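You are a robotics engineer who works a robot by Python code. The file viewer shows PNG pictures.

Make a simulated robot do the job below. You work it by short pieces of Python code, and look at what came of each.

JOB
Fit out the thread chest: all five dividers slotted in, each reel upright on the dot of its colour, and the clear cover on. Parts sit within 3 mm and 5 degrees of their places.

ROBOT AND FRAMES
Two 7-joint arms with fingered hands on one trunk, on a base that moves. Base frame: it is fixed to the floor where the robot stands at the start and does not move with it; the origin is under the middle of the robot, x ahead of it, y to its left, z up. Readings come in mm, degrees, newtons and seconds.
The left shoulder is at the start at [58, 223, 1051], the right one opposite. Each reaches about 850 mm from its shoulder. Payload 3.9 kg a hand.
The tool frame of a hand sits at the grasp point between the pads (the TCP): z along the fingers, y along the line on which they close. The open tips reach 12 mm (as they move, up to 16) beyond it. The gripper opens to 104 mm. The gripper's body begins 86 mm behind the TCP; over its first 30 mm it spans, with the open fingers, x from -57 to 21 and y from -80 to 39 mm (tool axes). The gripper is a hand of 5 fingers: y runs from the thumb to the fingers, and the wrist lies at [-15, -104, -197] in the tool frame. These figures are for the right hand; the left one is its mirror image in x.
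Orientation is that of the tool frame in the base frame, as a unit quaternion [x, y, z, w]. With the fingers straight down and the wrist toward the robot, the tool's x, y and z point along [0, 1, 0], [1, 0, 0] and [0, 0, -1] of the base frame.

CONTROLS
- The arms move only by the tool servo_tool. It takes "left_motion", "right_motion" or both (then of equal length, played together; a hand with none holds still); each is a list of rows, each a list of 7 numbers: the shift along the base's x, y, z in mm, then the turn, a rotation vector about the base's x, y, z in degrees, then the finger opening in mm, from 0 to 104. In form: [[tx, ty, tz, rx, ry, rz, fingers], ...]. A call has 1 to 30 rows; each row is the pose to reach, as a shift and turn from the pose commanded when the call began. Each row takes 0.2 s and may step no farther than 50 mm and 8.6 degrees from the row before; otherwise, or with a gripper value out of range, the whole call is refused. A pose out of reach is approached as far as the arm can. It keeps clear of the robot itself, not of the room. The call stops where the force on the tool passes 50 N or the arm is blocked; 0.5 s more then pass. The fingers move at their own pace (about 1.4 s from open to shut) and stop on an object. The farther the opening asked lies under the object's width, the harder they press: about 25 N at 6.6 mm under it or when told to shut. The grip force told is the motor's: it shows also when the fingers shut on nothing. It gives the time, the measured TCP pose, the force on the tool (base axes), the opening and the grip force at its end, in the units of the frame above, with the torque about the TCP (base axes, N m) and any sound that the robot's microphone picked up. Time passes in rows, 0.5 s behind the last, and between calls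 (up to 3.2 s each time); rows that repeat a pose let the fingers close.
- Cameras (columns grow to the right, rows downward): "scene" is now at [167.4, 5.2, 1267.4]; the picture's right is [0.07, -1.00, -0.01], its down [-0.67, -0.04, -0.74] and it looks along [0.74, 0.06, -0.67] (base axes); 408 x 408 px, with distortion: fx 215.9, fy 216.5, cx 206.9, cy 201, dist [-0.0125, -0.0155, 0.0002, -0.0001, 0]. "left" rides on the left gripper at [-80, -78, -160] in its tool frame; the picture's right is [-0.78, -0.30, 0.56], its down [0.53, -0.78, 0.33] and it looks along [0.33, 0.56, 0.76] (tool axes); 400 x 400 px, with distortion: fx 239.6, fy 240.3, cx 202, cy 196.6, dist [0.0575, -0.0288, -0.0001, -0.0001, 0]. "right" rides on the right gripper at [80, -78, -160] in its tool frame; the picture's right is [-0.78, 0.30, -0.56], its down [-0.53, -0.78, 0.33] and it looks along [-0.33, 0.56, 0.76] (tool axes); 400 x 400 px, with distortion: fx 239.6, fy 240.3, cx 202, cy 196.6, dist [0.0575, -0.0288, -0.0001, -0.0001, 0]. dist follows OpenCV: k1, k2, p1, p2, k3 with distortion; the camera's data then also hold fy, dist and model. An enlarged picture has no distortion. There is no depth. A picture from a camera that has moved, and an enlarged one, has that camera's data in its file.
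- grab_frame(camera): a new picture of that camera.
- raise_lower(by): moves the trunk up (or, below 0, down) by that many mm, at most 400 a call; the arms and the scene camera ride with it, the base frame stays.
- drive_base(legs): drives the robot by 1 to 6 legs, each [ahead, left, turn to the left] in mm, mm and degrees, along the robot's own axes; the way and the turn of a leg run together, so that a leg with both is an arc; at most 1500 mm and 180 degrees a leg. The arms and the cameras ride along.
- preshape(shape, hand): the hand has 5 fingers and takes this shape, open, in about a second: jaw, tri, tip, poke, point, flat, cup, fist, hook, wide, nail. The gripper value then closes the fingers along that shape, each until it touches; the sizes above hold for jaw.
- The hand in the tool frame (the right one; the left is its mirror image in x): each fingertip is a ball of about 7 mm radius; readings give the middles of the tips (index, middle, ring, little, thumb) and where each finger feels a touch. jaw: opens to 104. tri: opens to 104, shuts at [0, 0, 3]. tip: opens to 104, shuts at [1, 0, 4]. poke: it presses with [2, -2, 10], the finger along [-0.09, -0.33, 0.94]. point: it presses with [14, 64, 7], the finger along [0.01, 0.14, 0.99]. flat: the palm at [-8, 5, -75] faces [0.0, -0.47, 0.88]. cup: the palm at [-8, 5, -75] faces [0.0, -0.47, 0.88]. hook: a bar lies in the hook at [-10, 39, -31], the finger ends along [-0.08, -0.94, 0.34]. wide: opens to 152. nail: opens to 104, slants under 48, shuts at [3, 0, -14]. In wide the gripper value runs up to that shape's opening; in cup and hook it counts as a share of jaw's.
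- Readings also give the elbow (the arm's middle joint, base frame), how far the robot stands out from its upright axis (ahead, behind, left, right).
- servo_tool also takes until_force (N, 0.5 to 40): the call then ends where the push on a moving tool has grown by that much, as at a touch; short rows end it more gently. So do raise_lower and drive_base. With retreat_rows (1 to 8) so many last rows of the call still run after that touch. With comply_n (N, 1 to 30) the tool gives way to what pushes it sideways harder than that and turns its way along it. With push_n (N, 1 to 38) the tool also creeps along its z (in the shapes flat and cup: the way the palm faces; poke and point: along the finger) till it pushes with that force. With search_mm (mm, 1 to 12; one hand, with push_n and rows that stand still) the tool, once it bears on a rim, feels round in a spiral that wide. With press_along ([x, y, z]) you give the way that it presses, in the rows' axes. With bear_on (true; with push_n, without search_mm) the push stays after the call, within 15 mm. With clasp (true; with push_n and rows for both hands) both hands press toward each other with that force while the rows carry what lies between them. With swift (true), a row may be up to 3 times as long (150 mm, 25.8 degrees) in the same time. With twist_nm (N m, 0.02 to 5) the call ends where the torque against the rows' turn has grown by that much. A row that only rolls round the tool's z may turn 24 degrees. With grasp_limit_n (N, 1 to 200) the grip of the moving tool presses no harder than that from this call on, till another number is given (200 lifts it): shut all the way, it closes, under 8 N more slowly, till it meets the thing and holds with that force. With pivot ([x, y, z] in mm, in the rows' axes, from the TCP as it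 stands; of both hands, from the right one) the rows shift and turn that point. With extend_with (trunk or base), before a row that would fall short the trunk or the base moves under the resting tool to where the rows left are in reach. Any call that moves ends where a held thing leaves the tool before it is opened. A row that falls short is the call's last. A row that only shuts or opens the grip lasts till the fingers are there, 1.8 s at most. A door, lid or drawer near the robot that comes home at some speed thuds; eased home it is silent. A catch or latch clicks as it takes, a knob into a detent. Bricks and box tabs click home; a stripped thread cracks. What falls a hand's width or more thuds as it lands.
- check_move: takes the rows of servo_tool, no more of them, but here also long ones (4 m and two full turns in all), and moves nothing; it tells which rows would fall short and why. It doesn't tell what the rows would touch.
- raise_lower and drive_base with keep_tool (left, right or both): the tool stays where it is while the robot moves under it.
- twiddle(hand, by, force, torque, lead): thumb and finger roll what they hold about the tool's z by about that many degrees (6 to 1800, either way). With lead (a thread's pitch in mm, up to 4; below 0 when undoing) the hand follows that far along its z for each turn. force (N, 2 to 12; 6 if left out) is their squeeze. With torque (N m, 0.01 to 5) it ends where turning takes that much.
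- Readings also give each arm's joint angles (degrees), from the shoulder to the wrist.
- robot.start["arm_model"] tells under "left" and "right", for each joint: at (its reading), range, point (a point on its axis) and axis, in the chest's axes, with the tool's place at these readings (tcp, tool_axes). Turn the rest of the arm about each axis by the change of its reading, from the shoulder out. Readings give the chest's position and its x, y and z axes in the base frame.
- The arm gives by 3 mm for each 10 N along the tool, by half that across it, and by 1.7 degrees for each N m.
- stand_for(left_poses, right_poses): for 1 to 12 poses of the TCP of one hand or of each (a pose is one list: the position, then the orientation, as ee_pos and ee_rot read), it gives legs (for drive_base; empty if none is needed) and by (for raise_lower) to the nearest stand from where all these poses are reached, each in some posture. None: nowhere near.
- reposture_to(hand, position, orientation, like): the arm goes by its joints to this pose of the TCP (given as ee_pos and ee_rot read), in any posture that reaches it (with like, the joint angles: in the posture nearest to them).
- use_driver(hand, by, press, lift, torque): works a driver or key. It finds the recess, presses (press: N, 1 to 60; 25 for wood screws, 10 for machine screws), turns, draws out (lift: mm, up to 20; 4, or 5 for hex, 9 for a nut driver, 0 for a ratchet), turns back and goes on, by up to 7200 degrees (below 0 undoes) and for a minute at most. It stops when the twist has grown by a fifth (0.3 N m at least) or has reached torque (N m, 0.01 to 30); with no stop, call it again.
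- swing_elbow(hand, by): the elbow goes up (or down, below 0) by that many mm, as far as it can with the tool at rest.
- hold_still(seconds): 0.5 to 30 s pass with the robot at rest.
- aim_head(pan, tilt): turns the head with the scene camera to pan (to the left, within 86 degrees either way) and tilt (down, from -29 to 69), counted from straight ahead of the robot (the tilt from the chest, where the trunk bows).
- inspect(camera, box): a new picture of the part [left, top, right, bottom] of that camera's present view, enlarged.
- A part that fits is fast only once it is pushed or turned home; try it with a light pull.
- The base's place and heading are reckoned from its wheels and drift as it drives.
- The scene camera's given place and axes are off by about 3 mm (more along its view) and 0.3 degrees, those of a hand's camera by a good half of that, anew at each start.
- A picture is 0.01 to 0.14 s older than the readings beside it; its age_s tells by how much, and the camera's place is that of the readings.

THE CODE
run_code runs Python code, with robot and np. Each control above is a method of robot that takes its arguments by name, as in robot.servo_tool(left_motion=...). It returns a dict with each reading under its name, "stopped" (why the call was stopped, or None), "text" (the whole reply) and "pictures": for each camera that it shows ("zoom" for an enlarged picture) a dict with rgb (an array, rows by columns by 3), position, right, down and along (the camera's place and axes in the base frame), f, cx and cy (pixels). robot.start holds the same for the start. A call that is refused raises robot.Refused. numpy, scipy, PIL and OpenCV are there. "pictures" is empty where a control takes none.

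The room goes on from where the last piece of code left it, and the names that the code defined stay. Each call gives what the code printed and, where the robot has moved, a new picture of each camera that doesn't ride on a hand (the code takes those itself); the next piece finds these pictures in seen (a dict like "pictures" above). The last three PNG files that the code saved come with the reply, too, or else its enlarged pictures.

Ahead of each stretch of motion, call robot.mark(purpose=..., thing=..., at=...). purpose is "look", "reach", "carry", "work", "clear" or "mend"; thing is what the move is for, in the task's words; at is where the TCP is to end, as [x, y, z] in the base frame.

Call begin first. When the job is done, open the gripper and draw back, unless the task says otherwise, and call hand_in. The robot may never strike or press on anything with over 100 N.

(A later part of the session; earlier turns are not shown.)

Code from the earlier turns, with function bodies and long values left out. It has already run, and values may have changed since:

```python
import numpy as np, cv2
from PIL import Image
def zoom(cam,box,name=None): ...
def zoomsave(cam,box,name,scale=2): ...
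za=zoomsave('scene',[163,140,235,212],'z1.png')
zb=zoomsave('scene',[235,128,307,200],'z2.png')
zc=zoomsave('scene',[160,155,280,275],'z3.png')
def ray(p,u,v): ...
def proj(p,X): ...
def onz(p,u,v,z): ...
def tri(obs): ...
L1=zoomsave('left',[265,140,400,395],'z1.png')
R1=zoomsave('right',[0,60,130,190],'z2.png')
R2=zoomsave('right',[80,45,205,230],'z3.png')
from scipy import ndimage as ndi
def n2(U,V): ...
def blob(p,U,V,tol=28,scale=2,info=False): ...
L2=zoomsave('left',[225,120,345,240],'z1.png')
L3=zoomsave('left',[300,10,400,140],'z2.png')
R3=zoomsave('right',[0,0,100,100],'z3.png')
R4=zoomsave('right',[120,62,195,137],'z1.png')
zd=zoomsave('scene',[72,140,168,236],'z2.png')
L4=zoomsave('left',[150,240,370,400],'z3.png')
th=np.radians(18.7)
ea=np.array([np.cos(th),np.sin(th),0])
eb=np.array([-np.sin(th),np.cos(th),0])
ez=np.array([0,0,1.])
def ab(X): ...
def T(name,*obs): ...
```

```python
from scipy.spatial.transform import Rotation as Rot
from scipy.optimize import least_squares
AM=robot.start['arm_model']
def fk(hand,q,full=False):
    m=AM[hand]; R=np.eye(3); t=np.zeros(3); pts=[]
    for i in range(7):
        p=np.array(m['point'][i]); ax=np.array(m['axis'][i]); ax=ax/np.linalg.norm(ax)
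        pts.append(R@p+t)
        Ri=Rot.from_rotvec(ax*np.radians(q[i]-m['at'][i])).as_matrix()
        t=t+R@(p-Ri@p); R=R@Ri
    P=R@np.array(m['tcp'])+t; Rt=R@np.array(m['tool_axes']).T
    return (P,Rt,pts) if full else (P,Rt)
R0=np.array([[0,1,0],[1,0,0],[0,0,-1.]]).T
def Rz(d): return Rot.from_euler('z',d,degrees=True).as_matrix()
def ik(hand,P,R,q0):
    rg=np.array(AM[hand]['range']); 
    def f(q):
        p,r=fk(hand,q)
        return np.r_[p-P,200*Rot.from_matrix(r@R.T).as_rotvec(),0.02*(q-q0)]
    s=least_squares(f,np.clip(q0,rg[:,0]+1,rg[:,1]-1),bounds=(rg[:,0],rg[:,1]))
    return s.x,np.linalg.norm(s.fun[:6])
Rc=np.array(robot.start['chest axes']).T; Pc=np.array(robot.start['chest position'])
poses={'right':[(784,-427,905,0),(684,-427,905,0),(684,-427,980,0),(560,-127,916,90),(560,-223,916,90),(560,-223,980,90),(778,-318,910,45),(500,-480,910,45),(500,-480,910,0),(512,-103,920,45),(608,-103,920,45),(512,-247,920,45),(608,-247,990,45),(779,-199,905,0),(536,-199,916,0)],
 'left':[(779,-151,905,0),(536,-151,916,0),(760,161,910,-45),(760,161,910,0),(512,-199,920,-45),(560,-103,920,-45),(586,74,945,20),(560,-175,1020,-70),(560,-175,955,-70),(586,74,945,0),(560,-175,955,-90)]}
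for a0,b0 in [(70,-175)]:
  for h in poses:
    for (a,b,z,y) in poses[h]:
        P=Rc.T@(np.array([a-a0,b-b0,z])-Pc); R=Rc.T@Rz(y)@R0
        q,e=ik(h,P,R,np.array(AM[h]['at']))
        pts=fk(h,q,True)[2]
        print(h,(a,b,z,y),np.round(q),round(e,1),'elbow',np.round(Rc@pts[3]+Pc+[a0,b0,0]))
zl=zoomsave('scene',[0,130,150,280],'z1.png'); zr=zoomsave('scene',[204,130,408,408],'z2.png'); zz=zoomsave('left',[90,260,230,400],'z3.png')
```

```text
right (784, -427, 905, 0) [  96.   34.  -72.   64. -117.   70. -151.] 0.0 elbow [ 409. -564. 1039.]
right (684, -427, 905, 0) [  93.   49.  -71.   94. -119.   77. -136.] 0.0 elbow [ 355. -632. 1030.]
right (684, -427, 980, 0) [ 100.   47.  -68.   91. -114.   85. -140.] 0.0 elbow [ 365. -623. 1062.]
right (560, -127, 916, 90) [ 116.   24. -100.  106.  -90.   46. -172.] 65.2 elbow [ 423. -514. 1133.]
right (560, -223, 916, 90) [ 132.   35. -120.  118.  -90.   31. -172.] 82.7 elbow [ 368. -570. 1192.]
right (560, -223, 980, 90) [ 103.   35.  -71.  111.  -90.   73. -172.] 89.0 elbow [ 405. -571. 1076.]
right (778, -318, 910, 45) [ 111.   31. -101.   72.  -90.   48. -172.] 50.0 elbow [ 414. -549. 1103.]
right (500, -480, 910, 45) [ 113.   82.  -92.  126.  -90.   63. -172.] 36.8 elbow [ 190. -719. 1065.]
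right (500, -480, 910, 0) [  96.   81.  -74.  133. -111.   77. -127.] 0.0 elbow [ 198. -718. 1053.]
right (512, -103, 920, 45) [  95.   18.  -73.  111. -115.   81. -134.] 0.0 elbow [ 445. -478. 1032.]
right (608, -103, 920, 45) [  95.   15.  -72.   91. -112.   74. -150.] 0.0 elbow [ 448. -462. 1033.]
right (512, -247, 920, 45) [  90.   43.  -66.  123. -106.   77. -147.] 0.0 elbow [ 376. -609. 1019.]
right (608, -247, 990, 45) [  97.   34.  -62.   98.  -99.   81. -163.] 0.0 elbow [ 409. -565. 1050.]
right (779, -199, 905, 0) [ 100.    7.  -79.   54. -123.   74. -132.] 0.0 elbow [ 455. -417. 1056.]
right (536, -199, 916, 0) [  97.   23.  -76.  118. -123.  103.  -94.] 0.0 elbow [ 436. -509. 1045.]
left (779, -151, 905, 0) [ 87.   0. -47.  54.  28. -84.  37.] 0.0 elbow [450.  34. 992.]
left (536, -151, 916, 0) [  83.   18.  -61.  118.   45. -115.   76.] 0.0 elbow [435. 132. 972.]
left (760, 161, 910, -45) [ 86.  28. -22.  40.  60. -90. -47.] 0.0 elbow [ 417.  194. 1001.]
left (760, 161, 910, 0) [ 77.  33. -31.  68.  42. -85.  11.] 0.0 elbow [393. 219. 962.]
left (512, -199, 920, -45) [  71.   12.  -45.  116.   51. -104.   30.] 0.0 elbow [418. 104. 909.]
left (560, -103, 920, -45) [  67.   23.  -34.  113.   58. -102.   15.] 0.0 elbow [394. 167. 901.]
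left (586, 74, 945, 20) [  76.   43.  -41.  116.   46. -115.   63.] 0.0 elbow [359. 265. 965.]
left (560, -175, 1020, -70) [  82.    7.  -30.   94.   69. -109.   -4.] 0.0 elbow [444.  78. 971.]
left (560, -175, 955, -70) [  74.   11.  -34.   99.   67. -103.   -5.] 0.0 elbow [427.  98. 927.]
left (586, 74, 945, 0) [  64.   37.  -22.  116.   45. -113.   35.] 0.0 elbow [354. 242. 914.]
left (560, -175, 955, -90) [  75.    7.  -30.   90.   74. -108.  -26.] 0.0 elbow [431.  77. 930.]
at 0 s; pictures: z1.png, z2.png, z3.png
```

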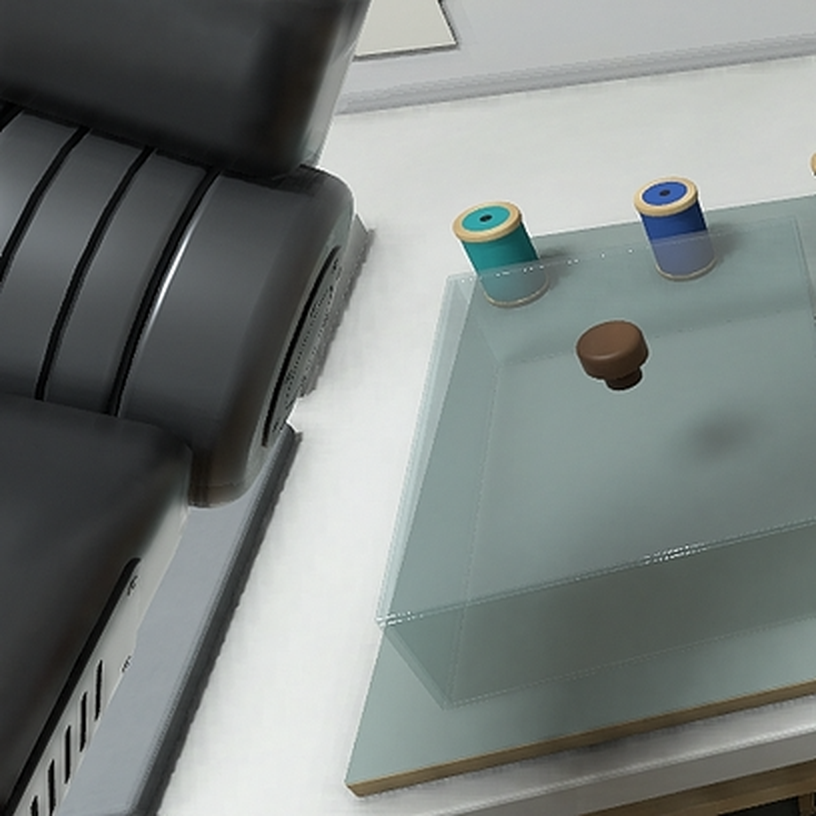

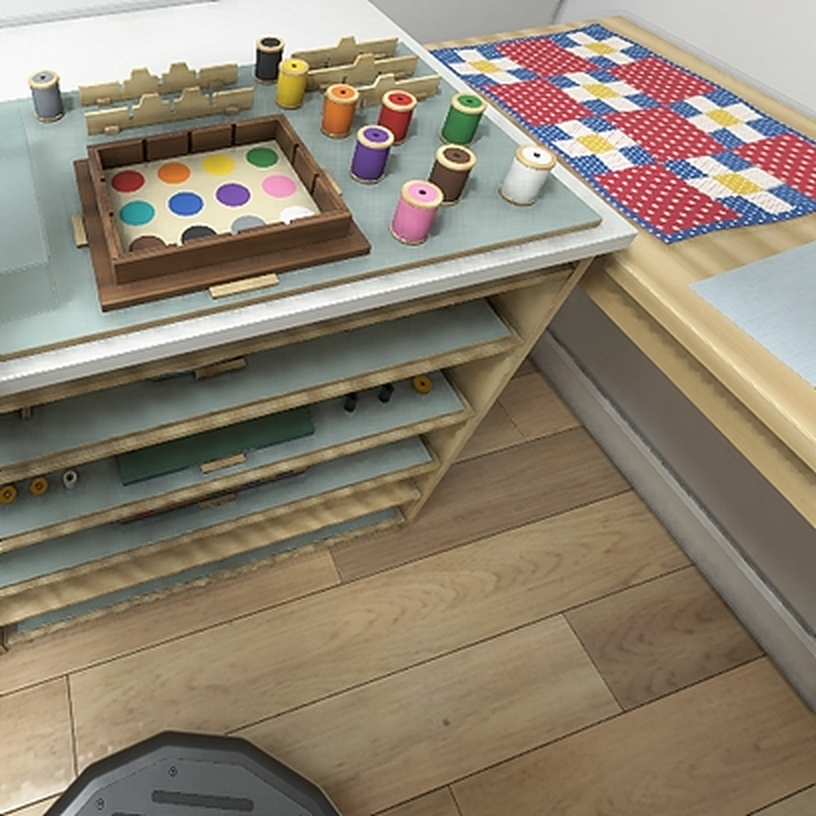

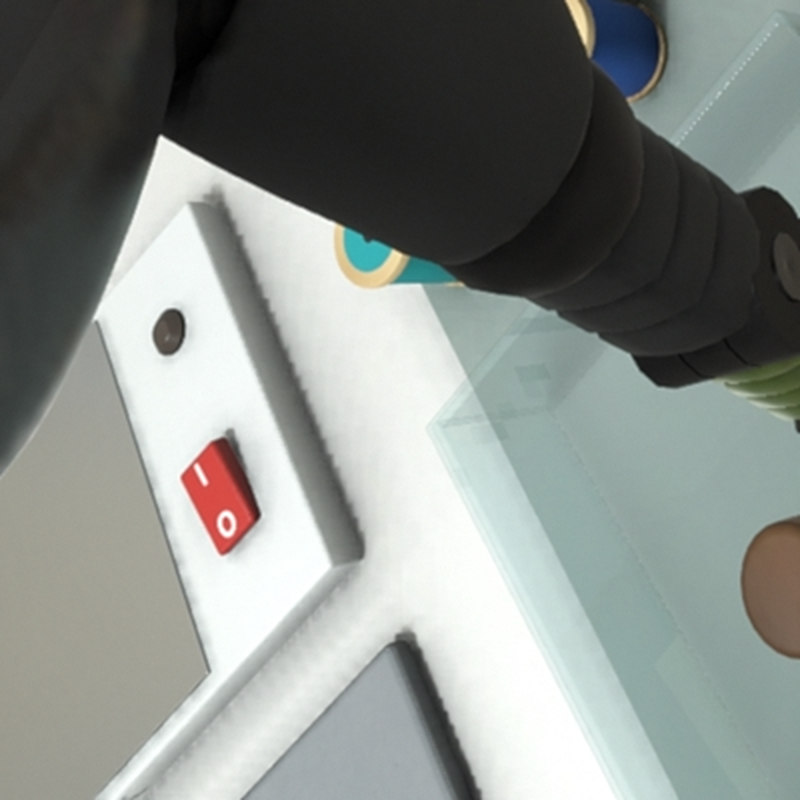

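```python
for n,p,U,V,z in [('plinth1',zr,530,360,0),('plinth2',zr,816,715,0),('shelf foot',zr,410,525,0),('base front',zr,195,733,200),('base front',zr,195,733,300),('table NR',zr,636,236,862),('table N',zr,0,378,862),('side edge',zr,816,500,750),('side edge',zr,590,290,750)]:
    print(n,ab(onz(p,*n2(U,V),z)))
print('back corner',ab(onz(p0right,*n2(410,115),862)))
T('quilt corner',(zr,668,241),(p0right,428,485))
print('switch',ab(onz(zz,*n2(220,495),885)))
```

```text
plinth1 [  706.5 -1052.      0. ]
plinth2 [   29.7 -1055.6     0. ]
shelf foot [ 450.5 -572.4    0. ]
base front [248.6 -72.7 200. ]
base front [240.3 -70.5 300. ]
table NR [ 423.  -556.2  862. ]
table N [427.9  34.2 862. ]
side edge [ 209.3 -596.6  750. ]
side edge [ 441.3 -581.6  750. ]
back corner [1048.8 -569.6  862. ]
quilt corner [ 636.8 -483.9  799. ] ab [ 448.  -662.5  799. ] [0.64, 0.64]
switch [754.5 293.7 885. ]
at 0 s; pictures: none, as the robot has not moved
```

```python
tgt=95*ea-170*eb
t=np.radians(18.6); V=np.array([[np.sin(t),-(1-np.cos(t))],[1-np.cos(t),np.sin(t)]])/t
leg=np.linalg.solve(V,tgt[:2]-np.array([-4,0.7])); print(tgt,leg)
robot.mark(purpose='reach',thing='long divider',at=list(map(float,719*ea-151*eb+905*ez)))
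r=robot.drive_base(legs=[[float(leg[0]),float(leg[1]),18.6]]); print(r['text'])
S=r
```

```text
[ 144.5 -130.6    0. ] [ 125.9 -154.2]
clock: 2.0
left_ee_pos: [685.0, 195.0, 1138.7]
left_ee_rot: [0.579, 0.815, -0.002, -0.002]
left_wrist_force: [-0.1, 0.6, -0.4]
left_ft_torque: [0.02, -0.02, -0.01]
left_gripper_width: 103.8
left_grip_force: 0.0
left_shape: jaw
left_fingertips: [[-6.0, 58.6, 3.4], [10.6, 59.0, 3.8], [28.5, 60.1, 0.4], [43.4, 56.9, -19.2], [0.3, -59.0, 1.8]]
left_joint angles: [105.3, 12.4, -35.5, 70.6, 40.5, -115.3, 30.8]
left_elbow: [415.4, 256.4, 1099.7]
right_ee_pos: [648.1, -228.3, 1164.4]
right_ee_rot: [0.58, 0.814, -0.001, -0.003]
right_wrist_force: [0.3, -0.3, -0.7]
right_ft_torque: [0.03, 0.03, -0.02]
right_gripper_width: 103.4
right_grip_force: 0.1
right_shape: jaw
right_fingertips: [[6.2, 58.0, 2.7], [-11.2, 59.4, 4.2], [-28.2, 59.4, -0.2], [-42.9, 56.9, -18.1], [-0.5, -58.7, 1.4]]
right_joint angles: [122.7, 50.9, -55.2, 104.7, -92.7, 115.2, -129.3]
right_elbow: [545.8, -488.0, 1147.3]
trunk travel left (down, up): [-175.0, 216.0]
robot x, y, heading: [154.0, -129.5, 19.1]
stands out: [689.0, 423.0, 357.0, 547.0]
chest position: [171.6, -126.1, 1057.0]
chest axes: [[0.931, 0.3232, -0.1696], [-0.3277, 0.9448, 0.0015], [0.1607, 0.0542, 0.9855]]
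head pan, tilt: [4.1, 32.7]
at 2 s; pictures: scene
```

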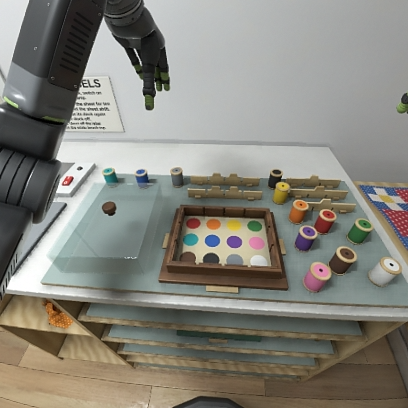

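```python
def xy(a,b,z=0): return a*ea+b*eb+z*ez
CAM={}
def cams(names=('scene','left','right')):
    for c in names: CAM[c]=robot.grab_frame(camera=c)['pictures'][c]; CAM[c]['cam']=c
def look(c,pts,margin=6,minsize=None):
    p=CAM[c]; W=p['rgb'].shape[0]; pts=np.atleast_2d(pts)
    d=(pts-p['position'])@p['along']
    if (d<30).any(): return None
    uv=proj(p,pts); lo=uv.min(0)-margin; hi=uv.max(0)+margin
    s=max((hi-lo).max(),minsize or W/6); s=min(s,W); ce=(lo+hi)/2
    if (ce<-5).any() or (ce>W+5).any(): return None
    l=np.clip(ce-s/2,0,W-s)
    z=zoom(c,[int(l[0]),int(l[1]),int(l[0])+int(s),int(l[1])+int(s)]); z['cam']=c; return z
def sample(p,X,blur=0):
    sh=X.shape[:-1]; uv=proj(p,X.reshape(-1,3)).astype(np.float32)
    im=p['rgb'].astype(np.float32)
    if blur: im=cv2.GaussianBlur(im,(0,0),blur)
    out=np.stack([ndi.map_coordinates(im[...,k],[uv[:,1],uv[:,0]],order=1,cval=np.nan) for k in range(3)],-1)
    return out.reshape(*sh,3)
def rect(p,a0,a1,b0,b1,z,res=0.25):
    A,B=np.meshgrid(np.arange(a1,a0,-res),np.arange(b1,b0,-res),indexing='ij')
    X=A[...,None]*ea+B[...,None]*eb+z*ez
    return np.nan_to_num(sample(p,X)).astype(np.uint8)
def circfit(p,C,r,win=4,fixr=False,iters=3):
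    C=np.array(C,float); ang=np.linspace(0,2*np.pi,72,endpoint=False); D=np.stack([np.cos(ang),np.sin(ang),0*ang],1)
    for it in range(iters):
        rs=np.arange(r-win,r+win,0.1)
        S_=sample(p,C+D[:,None,:]*rs[None,:,None],0.7)
        g=np.linalg.norm(ndi.gaussian_filter1d(S_,3,axis=1,order=1),axis=2)
        ok=~np.isnan(g).any(1); g=np.nan_to_num(g)
        k=g.argmax(1); ok&=(k>1)&(k<len(rs)-2)&(g.max(1)>0.6)
        if ok.sum()<20: return None
        P=(C+D*rs[k][:,None])[ok,:2]
        best=None; rng=np.random.default_rng(0)
        for _ in range(150):
            i=rng.choice(len(P),3,replace=False); A=np.c_[2*P[i],np.ones(3)]
            try: s=np.linalg.solve(A,(P[i]**2).sum(1))
            except: continue
            rr=np.sqrt(max(s[2]+s[0]**2+s[1]**2,0))
            if abs(rr-r)>(0.7 if fixr else 2): continue
            inl=np.abs(np.linalg.norm(P-s[:2],axis=1)-rr)<0.3
            if best is None or inl.sum()>best.sum(): best=inl
        if best is None or best.sum()<15: return None
        Q=P[best]; s=np.linalg.lstsq(np.c_[2*Q,np.ones(len(Q))],(Q**2).sum(1),rcond=None)[0]
        rr=np.sqrt(s[2]+s[0]**2+s[1]**2); C[:2]=s[:2]; win=max(1.5,win*0.6)
    return C,rr,int(best.sum())
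cams()
ps=look('scene',[xy(470,-60,880),xy(650,-290,910),xy(470,-290,880),xy(650,-60,910)])
Image.fromarray(np.vstack([rect(ps,460,660,-300,-50,879.5,0.4),rect(ps,460,660,-300,-50,907.5,0.4)])).save('z1.png')
Image.fromarray(np.hstack([CAM['left']['rgb'],CAM['right']['rgb']])).resize((1400,700),Image.LANCZOS).save('z2.png')
_=zoomsave('scene',[55,70,135,150],'z3.png',1)
```

```text
at 2 s; pictures: z1.png, z2.png, z3.png
```

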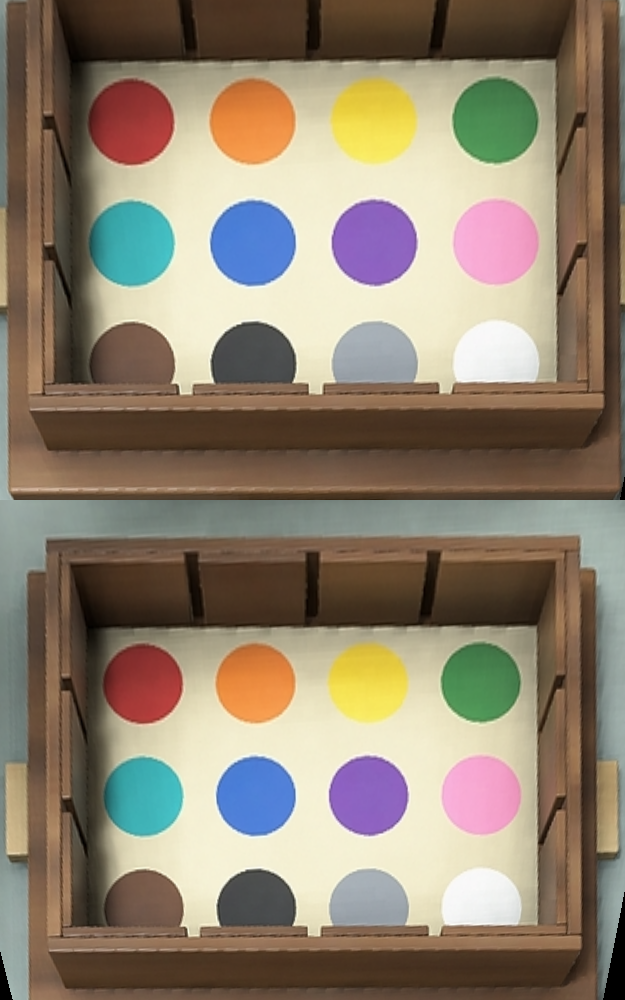

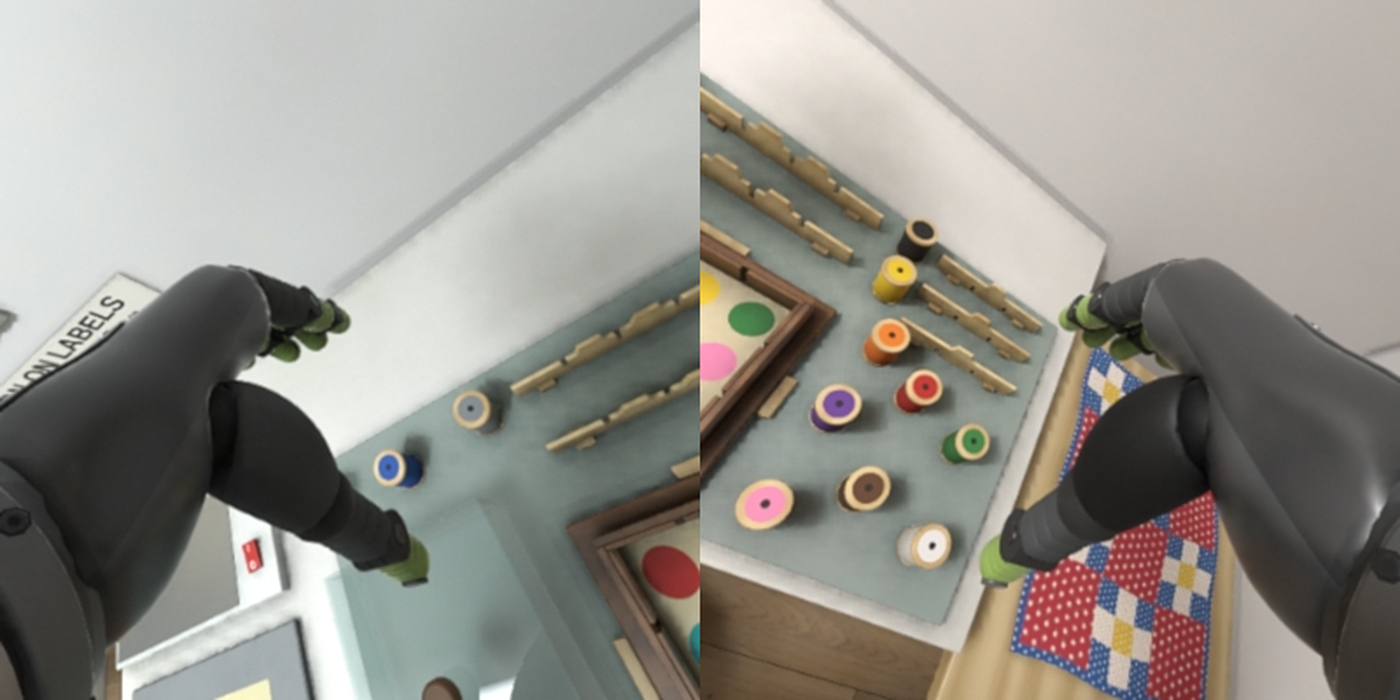

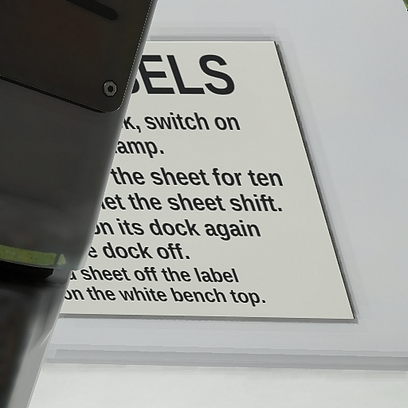

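```python
grid=[['red','orange','yellow','green'],['teal','blue','purple','pink'],['brown','black','grey','white']]
LM={}; 
for i,row in enumerate(grid):
    for j,c in enumerate(row): LM['d_'+c]=xy(562.7+48.5*(1-i),-175.5+48.5*(1.5-j),879.5)
reel0={'yellow':ab([785.1,-76.5,0]),'orange':ab([730,-126.1,0]),'red':ab([718.6,-185.9,0]),'purple':ab([652.4,-148.6,0]),'pink':ab([567.6,-174.8,0]),
 'grey':(772.9,-36.2),'black':(778.3,-317.8),'teal':(760,161),'blue':(759.6,64.6),'green':(598,-475.4),'brown':(520.1,-407.1),'white':(499.7,-480.3)}
for c,v in reel0.items(): LM['r_'+c]=xy(v[0]+2.5,v[1],918.3)
OBS=[]
def observe(names,camlist,store=True,verbose=True,minn=30):
    for c in camlist:
        for n in names:
            X=LM[n]; r=17 if n[0]=='d' else RLAB
            z=look(c,[X+[r+5,0,0],X-[r+5,0,0],X+[0,r+5,0],X-[0,r+5,0]],2)
            if z is None: continue
            res=circfit(z,X,r,win=4 if n[0]=='d' else 3.0)
            if res is None or res[2]<minn: continue
            C,rr,k=res
            if verbose: print(c,n,np.round(ab(C),2),round(rr,2),k)
            if store: OBS.append(dict(cam=c,n=n,pos=np.array(z['position']),R=np.array([z['right'],z['down'],z['along']]).T,X=C.copy(),k=k,r=rr,t=S['clock']))
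RLAB=11
np.set_printoptions(precision=2,suppress=True)
observe(list(LM),['scene','left','right'])
```

```text
scene d_red [ 611.05 -102.58  879.5 ] 17.13 72
scene d_orange [ 611.24 -151.08  879.5 ] 17.13 72
scene d_yellow [ 611.47 -199.6   879.5 ] 17.15 72
scene d_green [ 611.67 -248.18  879.5 ] 17.16 72
scene d_teal [ 562.61 -102.7   879.5 ] 17.11 72
scene d_blue [ 562.71 -151.27  879.5 ] 17.13 72
scene d_purple [ 563.04 -199.71  879.5 ] 17.12 72
scene d_pink [ 563.18 -248.3   879.5 ] 17.14 72
scene d_brown [ 513.91 -103.01  879.5 ] 17.15 51
scene d_black [ 514.01 -151.47  879.5 ] 17.22 51
scene d_grey [ 514.31 -200.    879.5 ] 17.18 49
scene d_white [ 514.31 -248.54  879.5 ] 17.39 53
scene r_yellow [ 719.12 -324.04  918.3 ] 11.94 72
scene r_orange [ 650.83 -353.63  918.3 ] 12.03 72
scene r_red [ 621.77 -406.84  918.3 ] 12.07 72
scene r_purple [ 569.74 -350.18  918.3 ] 12.08 72
scene r_pink [ 481.25 -348.28  918.3 ] 12.03 72
scene r_grey [772.73 -35.91 918.3 ] 11.98 72
scene r_black [ 780.52 -318.28  918.3 ] 12.02 72
scene r_teal [759.96 160.55 918.3 ] 11.95 72
scene r_blue [759.79  64.42 918.3 ] 11.98 72
scene r_green [ 597.83 -475.77  918.3 ] 12.07 72
scene r_brown [ 519.59 -408.19  918.3 ] 12.11 72
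scene r_white [ 499.74 -481.21  918.3 ] 12.07 72
left d_red [ 612.72 -102.13  879.5 ] 17.09 60
left r_grey [774.76 -36.23 918.3 ] 12.1 72
left r_blue [762.34  64.12 918.3 ] 12.1 72
right d_yellow [ 613.03 -198.57  879.5 ] 17.17 31
right d_green [ 613.04 -247.25  879.5 ] 17.18 72
right d_pink [ 564.41 -247.2   879.5 ] 17.2 47
right r_yellow [ 720.52 -324.14  918.3 ] 12.02 72
right r_orange [ 652.36 -353.38  918.3 ] 12.1 72
right r_red [ 623.03 -406.63  918.3 ] 12.1 72
right r_purple [ 571.22 -349.64  918.3 ] 12.1 72
right r_pink [ 482.24 -347.55  918.3 ] 12.1 52
right r_black [ 782.01 -318.37  918.3 ] 12.09 72
right r_green [ 598.92 -475.8   918.3 ] 12.1 72
right r_brown [ 520.59 -407.74  918.3 ] 12.1 65
right r_white [ 500.26 -481.13  918.3 ] 12.1 69
at 2 s; pictures: 067_zoom.png, 068_zoom.png, 069_zoom.png
```

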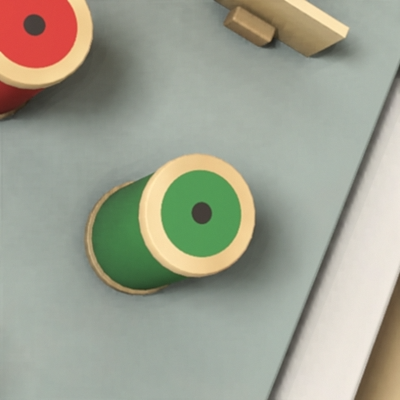

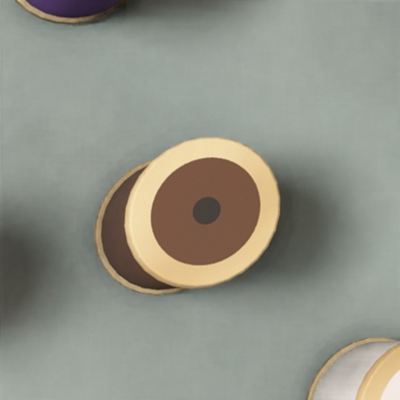

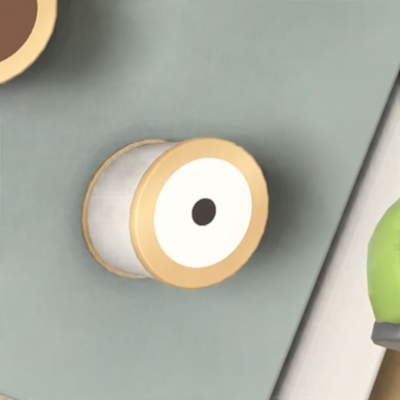

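```python
RLAB=12
COL=[c for row in grid for c in row]
CORR={c:np.zeros(6) for c in ['scene','left','right']}
CH=np.array([563.5,-175.2,-0.25,879.5,48.4])  # a,b,yaw,z,pitch
def chest(u,v,z=None,ch=None):
    ch=CH if ch is None else ch
    c,s=np.cos(np.radians(ch[2])),np.sin(np.radians(ch[2]))
    return xy(ch[0]+c*u-s*v,ch[1]+s*u+c*v,ch[3] if z is None else z)
def cellij(c):
    for i,row in enumerate(grid):
        if c in row: return 1-i,1.5-row.index(c)
def corrected(pos,R,cv):
    return pos+R@cv[:3], R@Rot.from_rotvec(np.radians(cv[3:])).as_matrix()
def fix(p):
    R=np.array([p['right'],p['down'],p['along']]).T
    pos,R2=corrected(np.array(p['position']),R,CORR[p['cam']])
    q=dict(p); q.update(position=pos,right=R2[:,0],down=R2[:,1],along=R2[:,2]); return q
ZR=918.3
def BA(verbose=True):
    global CH,ZR
    views=sorted({(o['cam'],o['t']) for o in OBS}); vi={v:i for i,v in enumerate(views)}
    free=sorted({o['n'] for o in OBS if o['n'][0]!='d'}); fi={n:i for i,n in enumerate(free)}
    cl=['scene','left','right']
    x0=np.r_[np.concatenate([CORR[c] for c in cl]),CH,ZR,np.concatenate([LM[n] for n in free]),np.zeros(6*len(views))]
    nf=24+3*len(free)
    pos=np.array([o['pos'] for o in OBS]); RR=np.array([o['R'] for o in OBS]); XX=np.array([o['X'] for o in OBS])
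    dc=np.einsum('nij,nj->ni',np.linalg.inv(RR),XX-pos); dist=np.linalg.norm(dc,axis=1); dc/=dist[:,None]
    ci=np.array([cl.index(o['cam']) for o in OBS]); vv=np.array([vi[(o['cam'],o['t'])] for o in OBS])
    sig=np.array([(0.08 if o['k']>=65 else 0.2)*o.get('w',1) for o in OBS])*np.maximum(dist/450,0.6)
    sp=np.r_[2.5,2.5,4,.3,.3,.3,1.4,1.4,2.2,.17,.17,.17,1.4,1.4,2.2,.17,.17,.17]
    sv=np.tile([.25,.25,.25,.04,.04,.04],len(views))
    isr=np.array([n.startswith('r_') for n in free])
    def res(x,raw=False):
        cv=x[:18].reshape(3,6)[ci]+x[nf:].reshape(-1,6)[vv]; ch=x[18:23]; F=x[24:nf].reshape(-1,3)
        P=np.array([chest(*(np.array(cellij(o['n'][2:]))*ch[4]),ch=ch) if o['n'][0]=='d' else F[fi[o['n']]] for o in OBS])
        c=np.einsum('nij,nj->ni',np.linalg.inv(RR),P-pos)-cv[:,:3]
        c=Rot.from_rotvec(-np.radians(cv[:,3:])).apply(c)
        e=np.cross(c,dc)
        if raw: return np.linalg.norm(e,axis=1)
        return np.r_[(e/sig[:,None]).ravel(),x[:18]/sp,x[nf:]/sv,(F[isr,2]-x[23])/0.05,(F[~isr,2]-np.array([LM[n][2] for n in free])[~isr])/5]
    s=least_squares(res,x0,loss='soft_l1',f_scale=3)
    x=s.x
    for i,c in enumerate(cl): CORR[c]=x[6*i:6*i+6]
    CH=x[18:23]; ZR=x[23]
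    for n in free: LM[n]=x[24+3*fi[n]:27+3*fi[n]]
    for c in COL: LM['d_'+c]=chest(*(np.array(cellij(c))*CH[4]))
    sd=np.sqrt(np.diag(np.linalg.inv(s.jac.T@s.jac)))
    if verbose:
        for c in cl: print(c,CORR[c])
        e=res(x,True); print('CH',CH,'sd',sd[18:23],'ZR',round(ZR,2),'res mean/max',e.mean().round(2),e.max().round(2),OBS[e.argmax()]['n'],OBS[e.argmax()]['cam'])
        return x[nf:].reshape(-1,6)
BA()
z=fix(look('right',[LM['r_green']+[25,25,0],LM['r_green']-[25,25,50]]))
print(circfit(z,LM['r_green']-[0,0,2],17.5,2.5),circfit(z,LM['r_green'],16.5,2))
Image.fromarray(z['rgb']).resize((800,800)).save('z1.png')
```

```text
scene [-1.07 -2.33  1.28 -0.06  0.11  0.13]
left [-0.36 -0.24 -0.53 -0.01 -0.02 -0.05]
right [-0.35  1.13  1.    0.16  0.01  0.04]
CH [ 564.49 -175.03    0.05  880.44   48.47] sd [1.46 1.21 0.12 3.4  0.35] ZR 918.7 res mean/max 0.05 0.22 d_white scene
(array([ 719.44, -258.39,  916.69]), np.float64(18.103705080865065), 51) (array([ 719.48, -258.23,  918.69]), np.float64(17.301641898628144), 72)
at 2 s; pictures: z1.png
```

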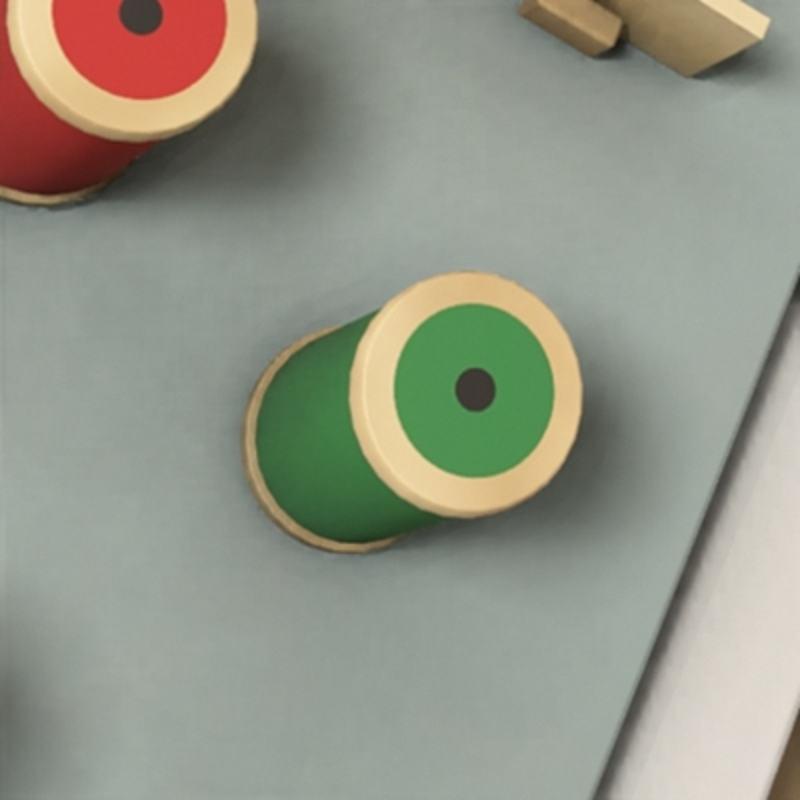

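```python
def pose(h,r=None):
    r=r or S; return np.array(r[h+'_ee_pos'],float),Rot.from_quat(r[h+'_ee_rot']).as_matrix()
def Ry(yaw): return Rz(18.7+yaw)@R0
def row(h,P,R,g):
    p,r=pose(h); return [*map(float,P-p),*map(float,np.degrees(Rot.from_matrix(R@r.T).as_rotvec())),float(g)]
def chk(h,wps):
    r=robot.check_move(**{h+'_motion':[row(h,xy(a,b,z),Ry(y),30) for a,b,z,y in wps]}); print(r['text'])
chk('right',[(684,-427,980,0),(684,-427,905,0),(684,-427,980,0),(564,-223,960,90),(564,-223,916,90)])
chk('right',[(684,-427,980,0),(684,-427,905,0),(684,-427,980,0),(564,-127,960,-90),(564,-127,916,-90)])
chk('left',[(722,-151,905,0),(722,-151,960,0),(540,-151,960,0),(540,-151,916,0),(684,-427,980,0),(784,-427,905,0)])
Rc=np.array(S['chest axes']).T; Pc=np.array(S['chest position'])
def ikw(h,a,b,z,y,q0,dz=0):
    return ik(h,Rc.T@(xy(a,b,z)-Pc-[0,0,dz]),Rc.T@Ry(y),np.array(q0,float))
q0=np.array(S['right_joint angles'])
for dz in (0,100):
  qa,e=ikw('right',572,-424,1164,0,q0,dz)
  for tg in [(684,-427,1000,0),(600,-427,1100,0),(572,-424,1164,0),(600,-400,1100,45)]:
    qb,e=ikw('right',*tg,[95,45,-70,95,60,-80,40],dz)
    Ps=np.array([Rc@fk('right',qa+(qb-qa)*s)[0]+Pc+[0,0,dz] for s in np.linspace(0,1,21)])
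    d=Ps[-1]-Ps[0]; t=np.clip((Ps-Ps[0])@d/max(d@d,1),0,1); dev=np.linalg.norm(Ps-Ps[0]-t[:,None]*d,axis=1)
    print(dz,tg,qa.round(),qb.round(),round(e,1),'dev',dev.max().round(),'zmin',Ps[:,2].min().round())
```

```text
right hand would fall short: row 4, 5 (row 4: joint 7 at its end (1 is at the shoulder); short by 100.0 mm and 39.0 degrees; another posture of the arm reaches the last pose; with extend_with the robot looks for a place from which the rows are in reach)
right fingertips at the last pose, as now bent (base frame): [[578.0, 23.0, 915.0], [594.0, 30.0, 914.0], [610.0, 35.0, 918.0], [625.0, 38.0, 937.0], [621.0, -86.0, 915.0]]
every row is in reach
right fingertips at the last pose, as now bent (base frame): [[596.0, 8.0, 915.0], [580.0, 2.0, 914.0], [564.0, -4.0, 918.0], [549.0, -7.0, 937.0], [553.0, 117.0, 915.0]]
left hand would fall short: row 5, 6 (row 5: the arm would meet the robot's body; short by 50.0 mm and 0.0 degrees; no clear posture reaches the last pose from here; it does with the base 0.0 mm ahead and -200.0 to the left; with extend_with the robot looks for a place from which the rows are in reach)
left fingertips at the last pose, as now bent (base frame): [[935.0, -139.0, 905.0], [930.0, -123.0, 904.0], [926.0, -106.0, 908.0], [918.0, -93.0, 927.0], [822.0, -171.0, 905.0]]
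0 (684, -427, 1000, 0) [ 122.   49.  -57.   99.  -97.  112. -133.] [101.  50. -65.  97.  68. -89.  43.] 0.0 dev 297.0 zmin 1000.0
0 (600, -427, 1100, 0) [ 122.   49.  -57.   99.  -97.  112. -133.] [ 113.   52.  -60.  104.   79. -104.   47.] 0.0 dev 348.0 zmin 1100.0
0 (572, -424, 1164, 0) [ 122.   49.  -57.   99.  -97.  112. -133.] [ 122.   49.  -58.   99.   83. -112.   47.] 0.0 dev 388.0 zmin 1164.0
0 (600, -400, 1100, 45) [ 122.   49.  -57.   99.  -97.  112. -133.] [106.  50. -51.  94.  97. -96.   3.] 0.0 dev 351.0 zmin 1100.0
100 (684, -427, 1000, 0) [ 110.   57.  -59.  115. -100.  103. -127.] [ 90.  54. -69. 103.  60. -79.  48.] 0.0 dev 279.0 zmin 1000.0
100 (600, -427, 1100, 0) [ 110.   57.  -59.  115. -100.  103. -127.] [101.  60. -63. 116.  73. -94.  52.] 0.0 dev 324.0 zmin 1100.0
100 (572, -424, 1164, 0) [ 110.   57.  -59.  115. -100.  103. -127.] [ 110.   57.  -60.  115.   80. -102.   53.] 0.0 dev 363.0 zmin 1164.0
100 (600, -400, 1100, 45) [ 110.   57.  -59.  115. -100.  103. -127.] [ 94.  59. -55. 106.  94. -83.   3.] 0.0 dev 327.0 zmin 1100.0
at 2 s; pictures: scene
```

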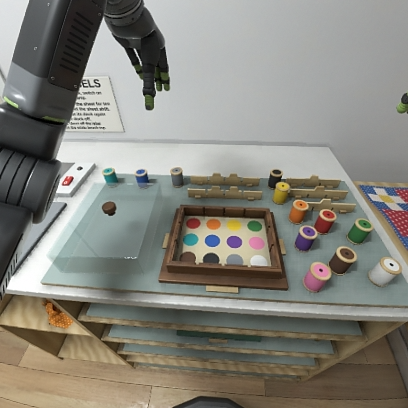

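```python
def brief(r,hs=('left','right')):
    print('t',r['clock'],'stopped:',r['stopped'])
    for h in hs:
        p,R=pose(h,r); dR=np.degrees(Rot.from_matrix(Rz(-18.7)@R@R0.T).as_rotvec())
        print(h,'ab',ab(p),'rot',dR,'F',ab(r[h+'_wrist_force']),'w',r[h+'_gripper_width'],'gf',r[h+'_grip_force'],'q',np.round(r[h+'_joint angles']),'elb',ab(r[h+'_elbow']).round())
    known=('clock','left_ee','right_ee','left_wrist','right_wrist','left_ft','right_ft','left_grip','right_grip','left_shape','right_shape','left_fingertips','right_fingertips','left_joint','right_joint','left_elbow','right_elbow','trunk travel','robot x','stands out','chest','head pan')
    for l in r['text'].split('\n'):
        if not l.startswith(known): print('  |',l)
S=robot.raise_lower(by=100,keep_tool='both'); brief(S); print(S['chest position'],S['chest axes'],S['robot x, y, heading'])
S=robot.preshape(shape='tri',hand='left'); print(S['left_fingertips'],S['left_gripper_width'])
cams(); observe(list(LM),['scene'],verbose=False); BA()
Image.fromarray(CAM['left']['rgb']).resize((800,800),Image.LANCZOS).save('z1.png')
```

```text
t 4.2 stopped: None
left ab [ 710.98  -34.15 1138.3 ] rot [0.12 0.23 0.52] F [0.67 0.72 0.2 ] w 103.8 gf 0.1 q [  85.   16.  -39.   77.   38. -106.   33.] elb [ 438.  129. 1132.]
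right ab [ 540.44 -423.53 1164.1 ] rot [0.05 0.32 0.36] F [ 0.54  0.98 -0.8 ] w 103.4 gf 0.0 q [ 104.   58.  -62.  115. -100.  101. -127.] elb [ 308. -663. 1204.]
[137.9, -137.3, 1159.0] [[0.9434, 0.3274, -0.0524], [-0.3278, 0.9447, 0.0009], [0.0498, 0.0163, 0.9986]] [154.0, -129.5, 19.1]
[[-8.9, 57.9, 2.9], [9.1, 58.4, 4.3], [25.0, -8.3, -49.5], [37.4, -9.1, -54.8], [0.3, -59.0, 1.8]] 101.8
scene [-0.16 -3.69  2.55 -0.04  0.05  0.12]
left [-0.13 -0.26 -1.24 -0.01  0.01 -0.07]
right [-0.98  0.89  1.37  0.25  0.    0.05]
CH [ 564.42 -175.32    0.08  883.35   48.12] sd [1.35 1.13 0.11 1.57 0.12] ZR 921.24 res mean/max 0.06 0.26 d_white scene
at 5 s; pictures: scene, z1.png
```

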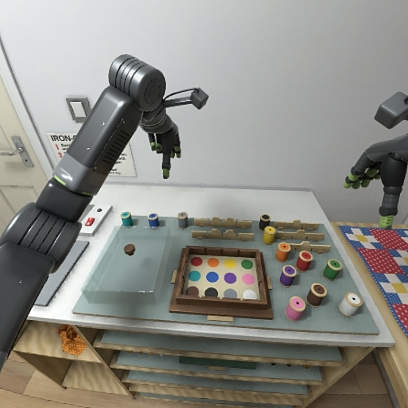

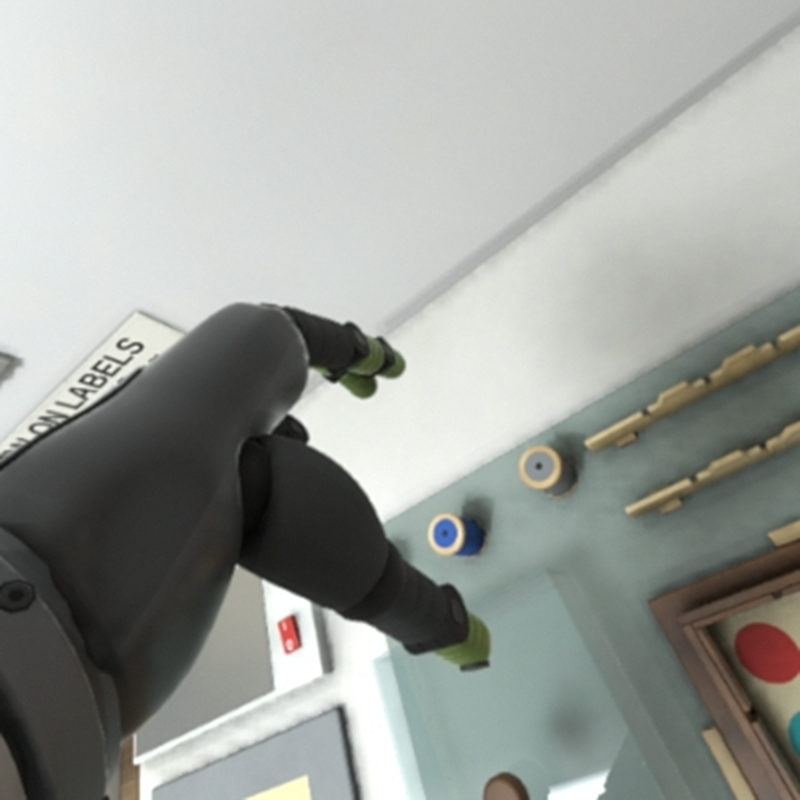

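```python
from scipy.spatial.transform import Slerp
GR={'left':104.,'right':104.}
def path(h,wps,vmax=45,acc=18,rmax=8.0,rad=25,vend=None,start=None):
    """wps: list of (P,R,g); rounded corners, trapezoid speed; returns list of (P,R,g)"""
    p0,r0=start or pose(h)
    P=[p0]+[np.array(w[0],float) for w in wps]; R=[r0]+[w[1] for w in wps]; G=[GR[h]]+[w[2] for w in wps]
    sl=Slerp(np.arange(len(P)),Rot.from_matrix(np.array(R)))
    ts=np.linspace(0,len(P)-1,200*(len(P)-1)+1); PP=np.array(P)
    X=np.stack([np.interp(ts,np.arange(len(P)),PP[:,k]) for k in range(3)],1)
    for i in range(1,len(P)-1):
        l0,l1=np.linalg.norm(P[i]-P[i-1]),np.linalg.norm(P[i+1]-P[i])
        if min(l0,l1)<1: continue
        d0,d1=min(rad/l0,0.5),min(rad/l1,0.5)
        A=P[i]+(P[i-1]-P[i])*d0;B=P[i]+(P[i+1]-P[i])*d1
        m=(ts>i-d0)&(ts<i+d1); u=np.where(ts[m]<i,0.5*(ts[m]-i+d0)/d0,0.5+0.5*(ts[m]-i)/d1)[:,None]
        X[m]=(1-u)**2*A+2*u*(1-u)*P[i]+u**2*B
    RR=sl(ts); dr=np.degrees((RR[1:]*RR[:-1].inv()).magnitude())
    ds=np.maximum(np.linalg.norm(np.diff(X,axis=0),axis=1),dr*vmax/rmax); s=np.r_[0,np.cumsum(ds+1e-9)]
    for n in range(1,200):
        k=np.arange(n); v=np.minimum(vmax,np.minimum(acc*(k+1),(vend or acc)+acc*(n-1-k)))
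        if v.sum()>=s[-1]: break
    sk=np.cumsum(v)/v.sum()*s[-1]; tk=np.clip(np.interp(sk,s,ts),0,len(P)-1)
    return [(np.array([np.interp(t,ts,X[:,k]) for k in range(3)]),sl(t).as_matrix(),float(np.interp(t,np.arange(len(P)),G))) for t in tk]
LOG=[]
def run(left=None,right=None,quiet=False,**kw):
    global S
    n=max(len(left or []),len(right or [])); a={}
    for h,pl in (('left',left),('right',right)):
        if pl:
            pl=list(pl)+[pl[-1]]*(n-len(pl)); a[h+'_motion']=[row(h,*w) for w in pl]
    S=robot.servo_tool(**a,**kw); LOG.append(S['text'])
    for h,pl in (('left',left),('right',right)):
        if pl: GR[h]=pl[-1][2]
    if not quiet: brief(S,[h for h,pl in (('left',left),('right',right)) if pl])
    return S
def mark(p,thing,P): robot.mark(purpose=p,thing=thing,at=[float(x) for x in P])
def show(p,name,size=800): Image.fromarray(p['rgb']).resize((size,size),Image.LANCZOS).save(name)
mark('reach','near long divider',xy(721,-151,906))
pl=path('left',[(xy(716,-140,1010),Ry(0),26),(xy(720,-151,950),Ry(0),26)])
print(len(pl)); run(left=pl); print(S['left_fingertips'],S['chest position'])
cams(); show(CAM['left'],'z1.png')
```

```text
7
t 7.8 stopped: None
left ab [ 718.56 -152.11  952.1 ] rot [-0.12 -0.23  0.1 ] F [-0.06 -0.19 -0.7 ] w 25.2 gf 0.0 q [ 71.   9. -57.  76.  31. -87.  49.] elb [ 428.   87. 1050.]
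  | left joints allow a turn about the tool's z of: [90.0, -70.0]
[[-9.2, 20.5, 5.0], [9.0, 19.8, 3.7], [24.5, -7.0, -54.7], [35.9, -8.3, -61.4], [0.5, -21.2, 2.9]] [137.7, -137.3, 1161.4]
at 8 s; pictures: scene, z1.png
```

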